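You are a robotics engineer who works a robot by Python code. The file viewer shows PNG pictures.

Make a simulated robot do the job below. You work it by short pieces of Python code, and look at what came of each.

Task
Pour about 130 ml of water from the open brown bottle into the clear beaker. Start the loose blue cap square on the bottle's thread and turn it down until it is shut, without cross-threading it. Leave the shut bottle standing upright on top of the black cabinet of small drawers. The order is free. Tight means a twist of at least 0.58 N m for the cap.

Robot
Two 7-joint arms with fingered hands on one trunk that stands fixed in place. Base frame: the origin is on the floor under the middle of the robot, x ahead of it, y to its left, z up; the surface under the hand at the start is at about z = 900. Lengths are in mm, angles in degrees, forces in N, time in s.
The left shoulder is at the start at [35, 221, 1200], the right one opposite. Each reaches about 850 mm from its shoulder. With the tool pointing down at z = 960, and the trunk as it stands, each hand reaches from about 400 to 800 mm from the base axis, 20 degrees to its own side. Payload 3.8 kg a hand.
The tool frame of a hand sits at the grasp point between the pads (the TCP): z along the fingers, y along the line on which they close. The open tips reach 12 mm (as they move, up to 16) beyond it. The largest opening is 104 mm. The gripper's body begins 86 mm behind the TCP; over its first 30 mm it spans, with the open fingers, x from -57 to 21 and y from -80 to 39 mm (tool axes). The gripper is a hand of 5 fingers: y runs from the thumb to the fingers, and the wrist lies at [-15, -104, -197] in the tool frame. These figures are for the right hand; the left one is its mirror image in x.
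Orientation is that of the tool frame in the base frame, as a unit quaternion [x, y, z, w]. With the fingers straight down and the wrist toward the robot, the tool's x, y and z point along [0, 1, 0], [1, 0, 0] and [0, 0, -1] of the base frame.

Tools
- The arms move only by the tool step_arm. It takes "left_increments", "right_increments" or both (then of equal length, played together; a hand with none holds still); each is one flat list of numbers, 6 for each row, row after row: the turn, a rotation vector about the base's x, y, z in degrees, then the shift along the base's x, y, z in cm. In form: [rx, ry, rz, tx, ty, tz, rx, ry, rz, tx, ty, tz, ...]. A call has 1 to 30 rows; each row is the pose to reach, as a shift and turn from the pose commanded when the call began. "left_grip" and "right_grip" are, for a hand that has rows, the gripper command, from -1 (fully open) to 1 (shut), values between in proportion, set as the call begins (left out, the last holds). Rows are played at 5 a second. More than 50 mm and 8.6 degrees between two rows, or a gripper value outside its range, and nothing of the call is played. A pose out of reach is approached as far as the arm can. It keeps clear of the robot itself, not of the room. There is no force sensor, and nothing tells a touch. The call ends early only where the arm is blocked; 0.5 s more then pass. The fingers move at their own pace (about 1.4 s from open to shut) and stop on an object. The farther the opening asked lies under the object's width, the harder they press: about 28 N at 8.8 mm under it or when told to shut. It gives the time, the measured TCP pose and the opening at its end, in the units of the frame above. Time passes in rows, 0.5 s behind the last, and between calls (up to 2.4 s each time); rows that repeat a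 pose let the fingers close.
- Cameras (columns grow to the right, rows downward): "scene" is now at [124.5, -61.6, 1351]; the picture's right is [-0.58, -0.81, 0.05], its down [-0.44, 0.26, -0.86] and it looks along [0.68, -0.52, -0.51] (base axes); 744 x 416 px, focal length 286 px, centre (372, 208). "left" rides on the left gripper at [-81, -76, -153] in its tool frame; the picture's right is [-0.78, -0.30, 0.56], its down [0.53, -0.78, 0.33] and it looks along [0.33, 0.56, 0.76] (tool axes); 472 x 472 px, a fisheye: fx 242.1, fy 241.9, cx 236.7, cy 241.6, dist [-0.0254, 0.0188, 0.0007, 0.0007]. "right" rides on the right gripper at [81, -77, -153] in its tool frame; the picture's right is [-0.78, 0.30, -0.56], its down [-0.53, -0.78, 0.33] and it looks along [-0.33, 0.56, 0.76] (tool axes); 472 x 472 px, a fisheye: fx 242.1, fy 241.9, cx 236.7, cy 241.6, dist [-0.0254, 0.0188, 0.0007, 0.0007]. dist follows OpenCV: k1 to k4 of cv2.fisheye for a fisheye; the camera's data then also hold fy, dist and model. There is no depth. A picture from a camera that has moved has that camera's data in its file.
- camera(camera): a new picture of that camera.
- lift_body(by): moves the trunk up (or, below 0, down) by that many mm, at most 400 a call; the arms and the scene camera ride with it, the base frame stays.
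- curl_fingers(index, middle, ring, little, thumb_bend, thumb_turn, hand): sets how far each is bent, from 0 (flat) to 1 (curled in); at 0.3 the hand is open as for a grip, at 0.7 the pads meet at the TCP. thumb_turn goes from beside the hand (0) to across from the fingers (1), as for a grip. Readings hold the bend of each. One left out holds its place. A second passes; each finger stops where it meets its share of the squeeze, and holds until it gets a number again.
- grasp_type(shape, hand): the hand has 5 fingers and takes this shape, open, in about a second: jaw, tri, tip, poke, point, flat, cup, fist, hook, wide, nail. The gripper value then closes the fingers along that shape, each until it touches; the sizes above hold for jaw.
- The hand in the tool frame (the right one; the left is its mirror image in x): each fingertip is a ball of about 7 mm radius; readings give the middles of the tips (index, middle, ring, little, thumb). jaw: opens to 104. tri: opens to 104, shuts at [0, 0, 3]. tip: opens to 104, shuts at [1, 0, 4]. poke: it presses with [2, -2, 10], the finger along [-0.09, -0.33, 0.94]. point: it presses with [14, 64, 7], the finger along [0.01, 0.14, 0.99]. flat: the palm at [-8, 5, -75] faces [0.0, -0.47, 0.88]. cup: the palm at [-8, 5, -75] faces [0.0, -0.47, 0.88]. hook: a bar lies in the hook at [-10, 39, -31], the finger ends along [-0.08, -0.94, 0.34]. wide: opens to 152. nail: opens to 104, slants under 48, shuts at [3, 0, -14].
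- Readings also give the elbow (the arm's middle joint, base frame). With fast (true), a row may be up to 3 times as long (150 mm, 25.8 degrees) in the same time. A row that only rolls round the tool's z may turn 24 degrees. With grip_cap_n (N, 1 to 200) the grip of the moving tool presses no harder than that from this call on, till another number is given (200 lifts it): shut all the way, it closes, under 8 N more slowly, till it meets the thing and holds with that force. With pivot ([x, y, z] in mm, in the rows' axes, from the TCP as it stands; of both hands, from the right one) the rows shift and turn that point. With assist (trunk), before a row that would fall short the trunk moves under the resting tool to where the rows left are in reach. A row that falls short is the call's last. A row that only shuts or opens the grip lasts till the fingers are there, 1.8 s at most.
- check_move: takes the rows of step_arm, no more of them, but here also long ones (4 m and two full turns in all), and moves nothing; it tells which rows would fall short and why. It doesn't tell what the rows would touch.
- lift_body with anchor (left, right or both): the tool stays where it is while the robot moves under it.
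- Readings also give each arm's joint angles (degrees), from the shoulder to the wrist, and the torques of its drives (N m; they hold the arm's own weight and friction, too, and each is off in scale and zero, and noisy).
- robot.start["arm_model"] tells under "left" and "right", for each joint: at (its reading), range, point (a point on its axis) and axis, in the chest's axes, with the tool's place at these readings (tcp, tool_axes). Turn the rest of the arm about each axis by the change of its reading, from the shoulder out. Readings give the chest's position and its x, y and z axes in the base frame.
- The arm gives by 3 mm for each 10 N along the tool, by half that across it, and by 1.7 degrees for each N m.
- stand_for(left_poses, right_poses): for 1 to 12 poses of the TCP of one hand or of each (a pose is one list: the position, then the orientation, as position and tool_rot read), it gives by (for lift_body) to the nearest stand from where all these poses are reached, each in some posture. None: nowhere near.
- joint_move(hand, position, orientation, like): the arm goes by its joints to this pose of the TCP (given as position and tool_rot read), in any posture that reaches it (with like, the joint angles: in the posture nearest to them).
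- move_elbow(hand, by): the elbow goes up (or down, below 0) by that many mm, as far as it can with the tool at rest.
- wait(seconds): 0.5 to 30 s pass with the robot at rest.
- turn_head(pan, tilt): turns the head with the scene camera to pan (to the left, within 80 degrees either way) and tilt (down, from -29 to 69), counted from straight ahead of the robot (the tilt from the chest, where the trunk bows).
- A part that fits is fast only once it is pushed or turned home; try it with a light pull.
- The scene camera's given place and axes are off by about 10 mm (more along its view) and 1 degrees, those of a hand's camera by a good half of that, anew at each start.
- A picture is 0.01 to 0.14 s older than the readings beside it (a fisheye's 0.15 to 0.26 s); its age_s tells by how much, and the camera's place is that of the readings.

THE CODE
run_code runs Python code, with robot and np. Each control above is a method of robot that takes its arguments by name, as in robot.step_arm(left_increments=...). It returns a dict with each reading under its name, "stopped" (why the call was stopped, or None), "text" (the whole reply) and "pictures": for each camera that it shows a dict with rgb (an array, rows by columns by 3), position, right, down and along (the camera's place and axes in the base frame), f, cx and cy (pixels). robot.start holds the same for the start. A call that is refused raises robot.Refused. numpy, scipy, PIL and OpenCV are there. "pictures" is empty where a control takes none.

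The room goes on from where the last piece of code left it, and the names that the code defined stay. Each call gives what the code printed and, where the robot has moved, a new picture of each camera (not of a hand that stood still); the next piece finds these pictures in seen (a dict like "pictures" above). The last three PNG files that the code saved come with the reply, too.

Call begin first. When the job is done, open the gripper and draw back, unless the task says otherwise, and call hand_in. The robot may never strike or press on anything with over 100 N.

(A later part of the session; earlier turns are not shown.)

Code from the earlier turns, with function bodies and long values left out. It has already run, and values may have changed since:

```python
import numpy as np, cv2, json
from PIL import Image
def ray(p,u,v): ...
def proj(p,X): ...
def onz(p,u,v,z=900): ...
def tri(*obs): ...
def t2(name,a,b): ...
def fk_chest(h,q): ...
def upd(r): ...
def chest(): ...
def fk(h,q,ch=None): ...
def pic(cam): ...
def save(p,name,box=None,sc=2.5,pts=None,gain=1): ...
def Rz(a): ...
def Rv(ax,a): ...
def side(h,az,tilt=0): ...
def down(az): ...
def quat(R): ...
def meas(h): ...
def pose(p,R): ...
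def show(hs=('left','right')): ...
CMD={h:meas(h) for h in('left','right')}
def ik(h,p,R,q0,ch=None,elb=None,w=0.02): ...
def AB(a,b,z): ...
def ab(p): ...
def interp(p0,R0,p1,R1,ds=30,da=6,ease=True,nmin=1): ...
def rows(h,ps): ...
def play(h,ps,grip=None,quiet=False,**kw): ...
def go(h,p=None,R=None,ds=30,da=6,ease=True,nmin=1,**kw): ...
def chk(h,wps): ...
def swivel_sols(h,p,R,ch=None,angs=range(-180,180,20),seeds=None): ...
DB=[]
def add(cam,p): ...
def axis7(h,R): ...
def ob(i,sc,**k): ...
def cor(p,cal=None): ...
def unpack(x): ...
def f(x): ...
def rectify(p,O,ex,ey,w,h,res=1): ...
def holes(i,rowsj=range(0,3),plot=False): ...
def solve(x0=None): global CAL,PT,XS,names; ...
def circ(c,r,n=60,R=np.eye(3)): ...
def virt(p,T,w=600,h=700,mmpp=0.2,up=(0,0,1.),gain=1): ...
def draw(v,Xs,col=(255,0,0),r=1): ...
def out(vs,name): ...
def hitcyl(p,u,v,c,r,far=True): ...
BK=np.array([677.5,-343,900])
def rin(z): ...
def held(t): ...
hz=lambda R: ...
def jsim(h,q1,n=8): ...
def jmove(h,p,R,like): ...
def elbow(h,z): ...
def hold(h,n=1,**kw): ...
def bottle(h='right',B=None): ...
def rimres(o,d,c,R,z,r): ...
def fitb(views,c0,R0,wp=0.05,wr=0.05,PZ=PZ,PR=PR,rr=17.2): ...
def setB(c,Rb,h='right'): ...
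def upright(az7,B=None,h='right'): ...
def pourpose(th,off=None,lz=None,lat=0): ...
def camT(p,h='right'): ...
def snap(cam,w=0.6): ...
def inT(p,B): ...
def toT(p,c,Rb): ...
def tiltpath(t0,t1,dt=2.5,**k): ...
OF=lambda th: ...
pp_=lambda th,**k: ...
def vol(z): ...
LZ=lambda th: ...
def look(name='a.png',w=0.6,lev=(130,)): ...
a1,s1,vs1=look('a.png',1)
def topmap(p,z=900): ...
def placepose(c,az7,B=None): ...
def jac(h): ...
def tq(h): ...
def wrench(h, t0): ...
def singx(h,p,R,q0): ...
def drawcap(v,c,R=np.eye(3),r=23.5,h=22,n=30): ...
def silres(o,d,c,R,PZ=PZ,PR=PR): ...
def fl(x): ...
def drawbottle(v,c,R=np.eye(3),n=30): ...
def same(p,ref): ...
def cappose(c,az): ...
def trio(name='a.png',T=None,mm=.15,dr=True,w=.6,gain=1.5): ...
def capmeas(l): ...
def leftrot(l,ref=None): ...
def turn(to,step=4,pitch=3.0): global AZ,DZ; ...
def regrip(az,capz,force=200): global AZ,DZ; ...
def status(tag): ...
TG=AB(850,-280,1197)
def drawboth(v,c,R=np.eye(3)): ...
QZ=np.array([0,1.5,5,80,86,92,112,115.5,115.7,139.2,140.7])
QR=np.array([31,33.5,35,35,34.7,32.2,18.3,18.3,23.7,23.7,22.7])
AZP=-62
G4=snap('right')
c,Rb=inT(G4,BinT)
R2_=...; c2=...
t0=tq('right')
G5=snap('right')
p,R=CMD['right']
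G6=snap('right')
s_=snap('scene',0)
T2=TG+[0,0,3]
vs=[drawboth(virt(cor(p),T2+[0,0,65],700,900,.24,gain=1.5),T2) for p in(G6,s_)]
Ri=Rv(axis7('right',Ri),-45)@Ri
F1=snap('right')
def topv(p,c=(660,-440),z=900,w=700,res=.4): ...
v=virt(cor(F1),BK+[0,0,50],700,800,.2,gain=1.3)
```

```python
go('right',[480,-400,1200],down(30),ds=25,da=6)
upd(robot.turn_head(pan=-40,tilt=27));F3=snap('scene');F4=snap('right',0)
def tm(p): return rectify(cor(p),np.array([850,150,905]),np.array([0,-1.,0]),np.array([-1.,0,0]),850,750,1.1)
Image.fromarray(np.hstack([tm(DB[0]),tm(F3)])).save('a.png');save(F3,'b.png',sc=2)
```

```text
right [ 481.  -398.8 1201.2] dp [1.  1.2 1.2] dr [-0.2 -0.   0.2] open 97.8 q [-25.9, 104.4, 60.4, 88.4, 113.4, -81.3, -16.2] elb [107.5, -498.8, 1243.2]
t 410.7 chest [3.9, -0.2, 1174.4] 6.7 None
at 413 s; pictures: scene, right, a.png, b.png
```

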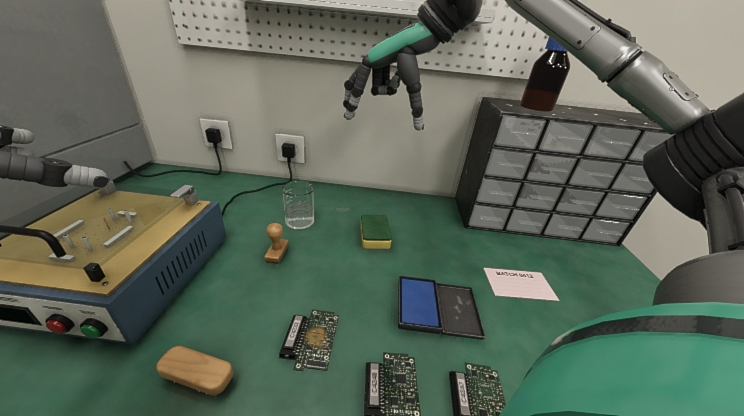

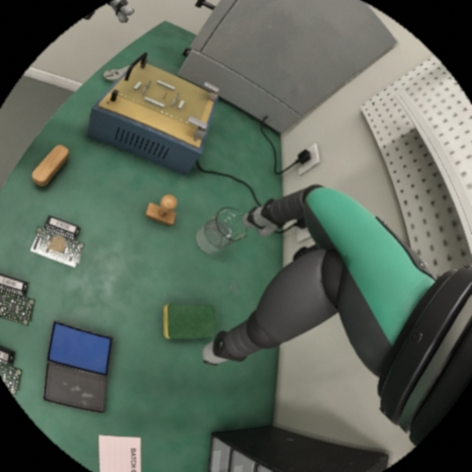

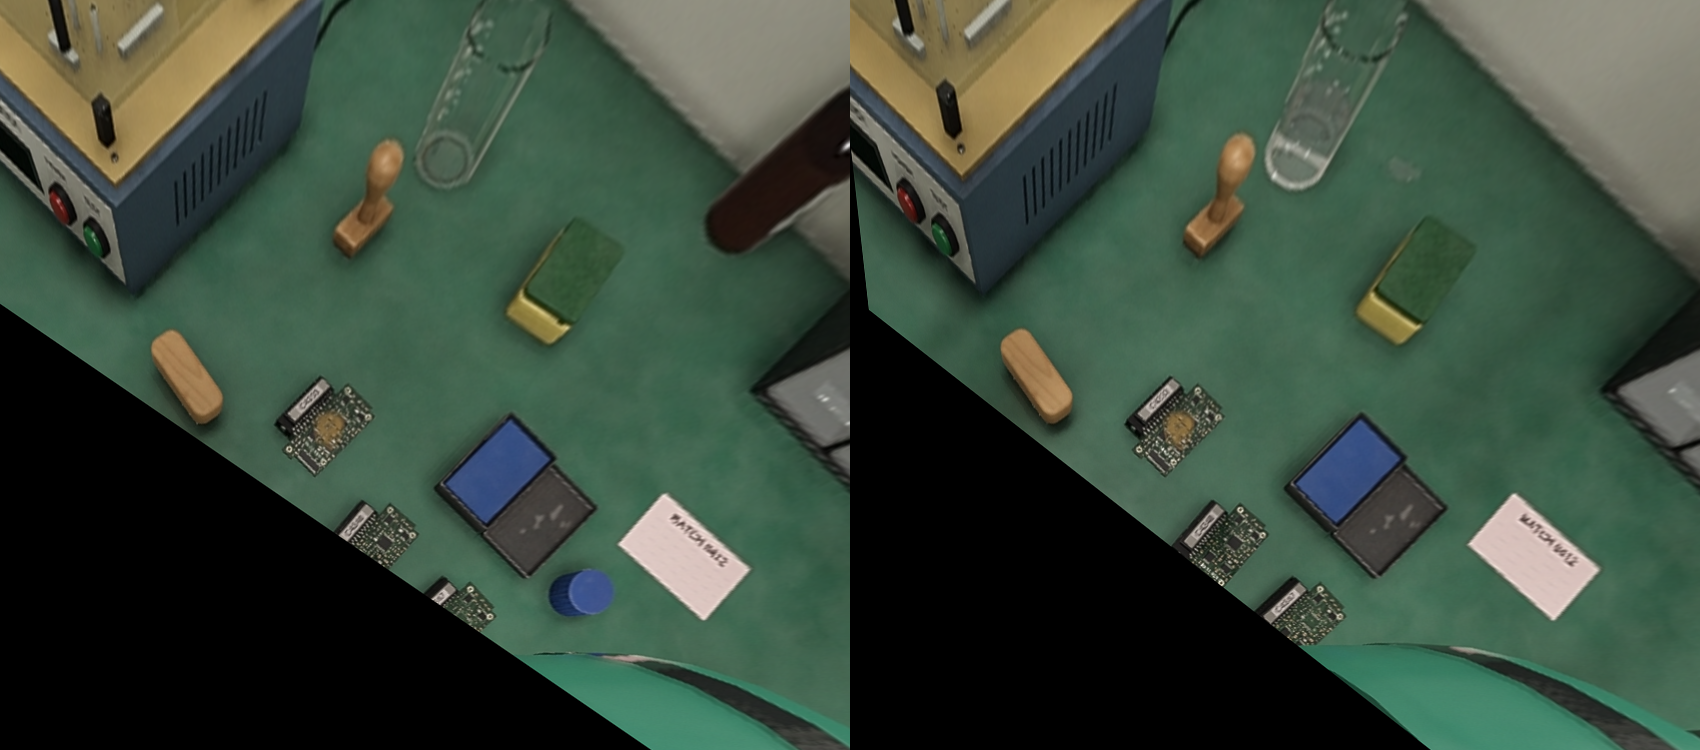

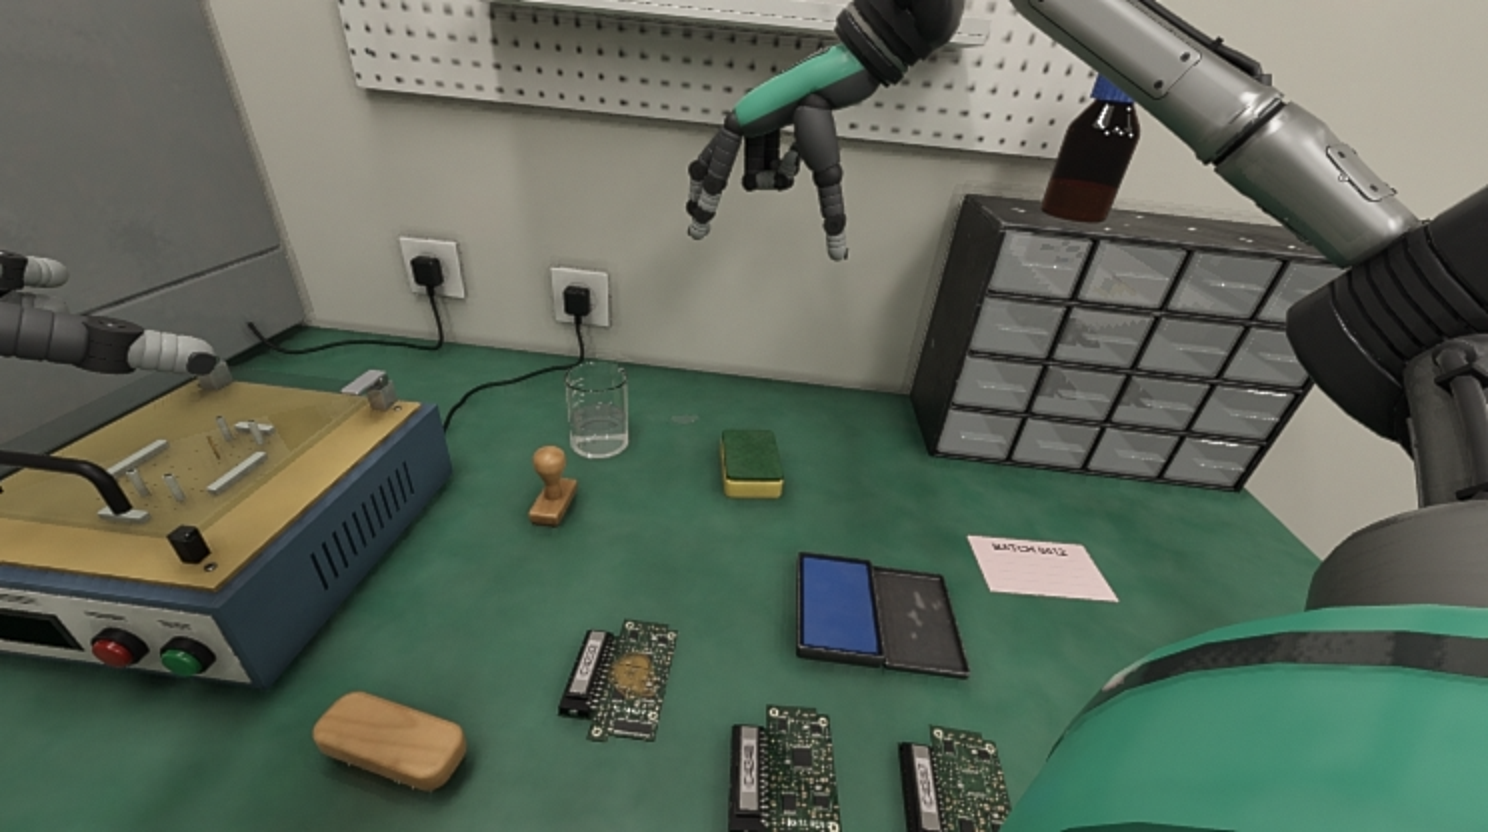

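Request:
hand_in()

```text
Handed in.
```

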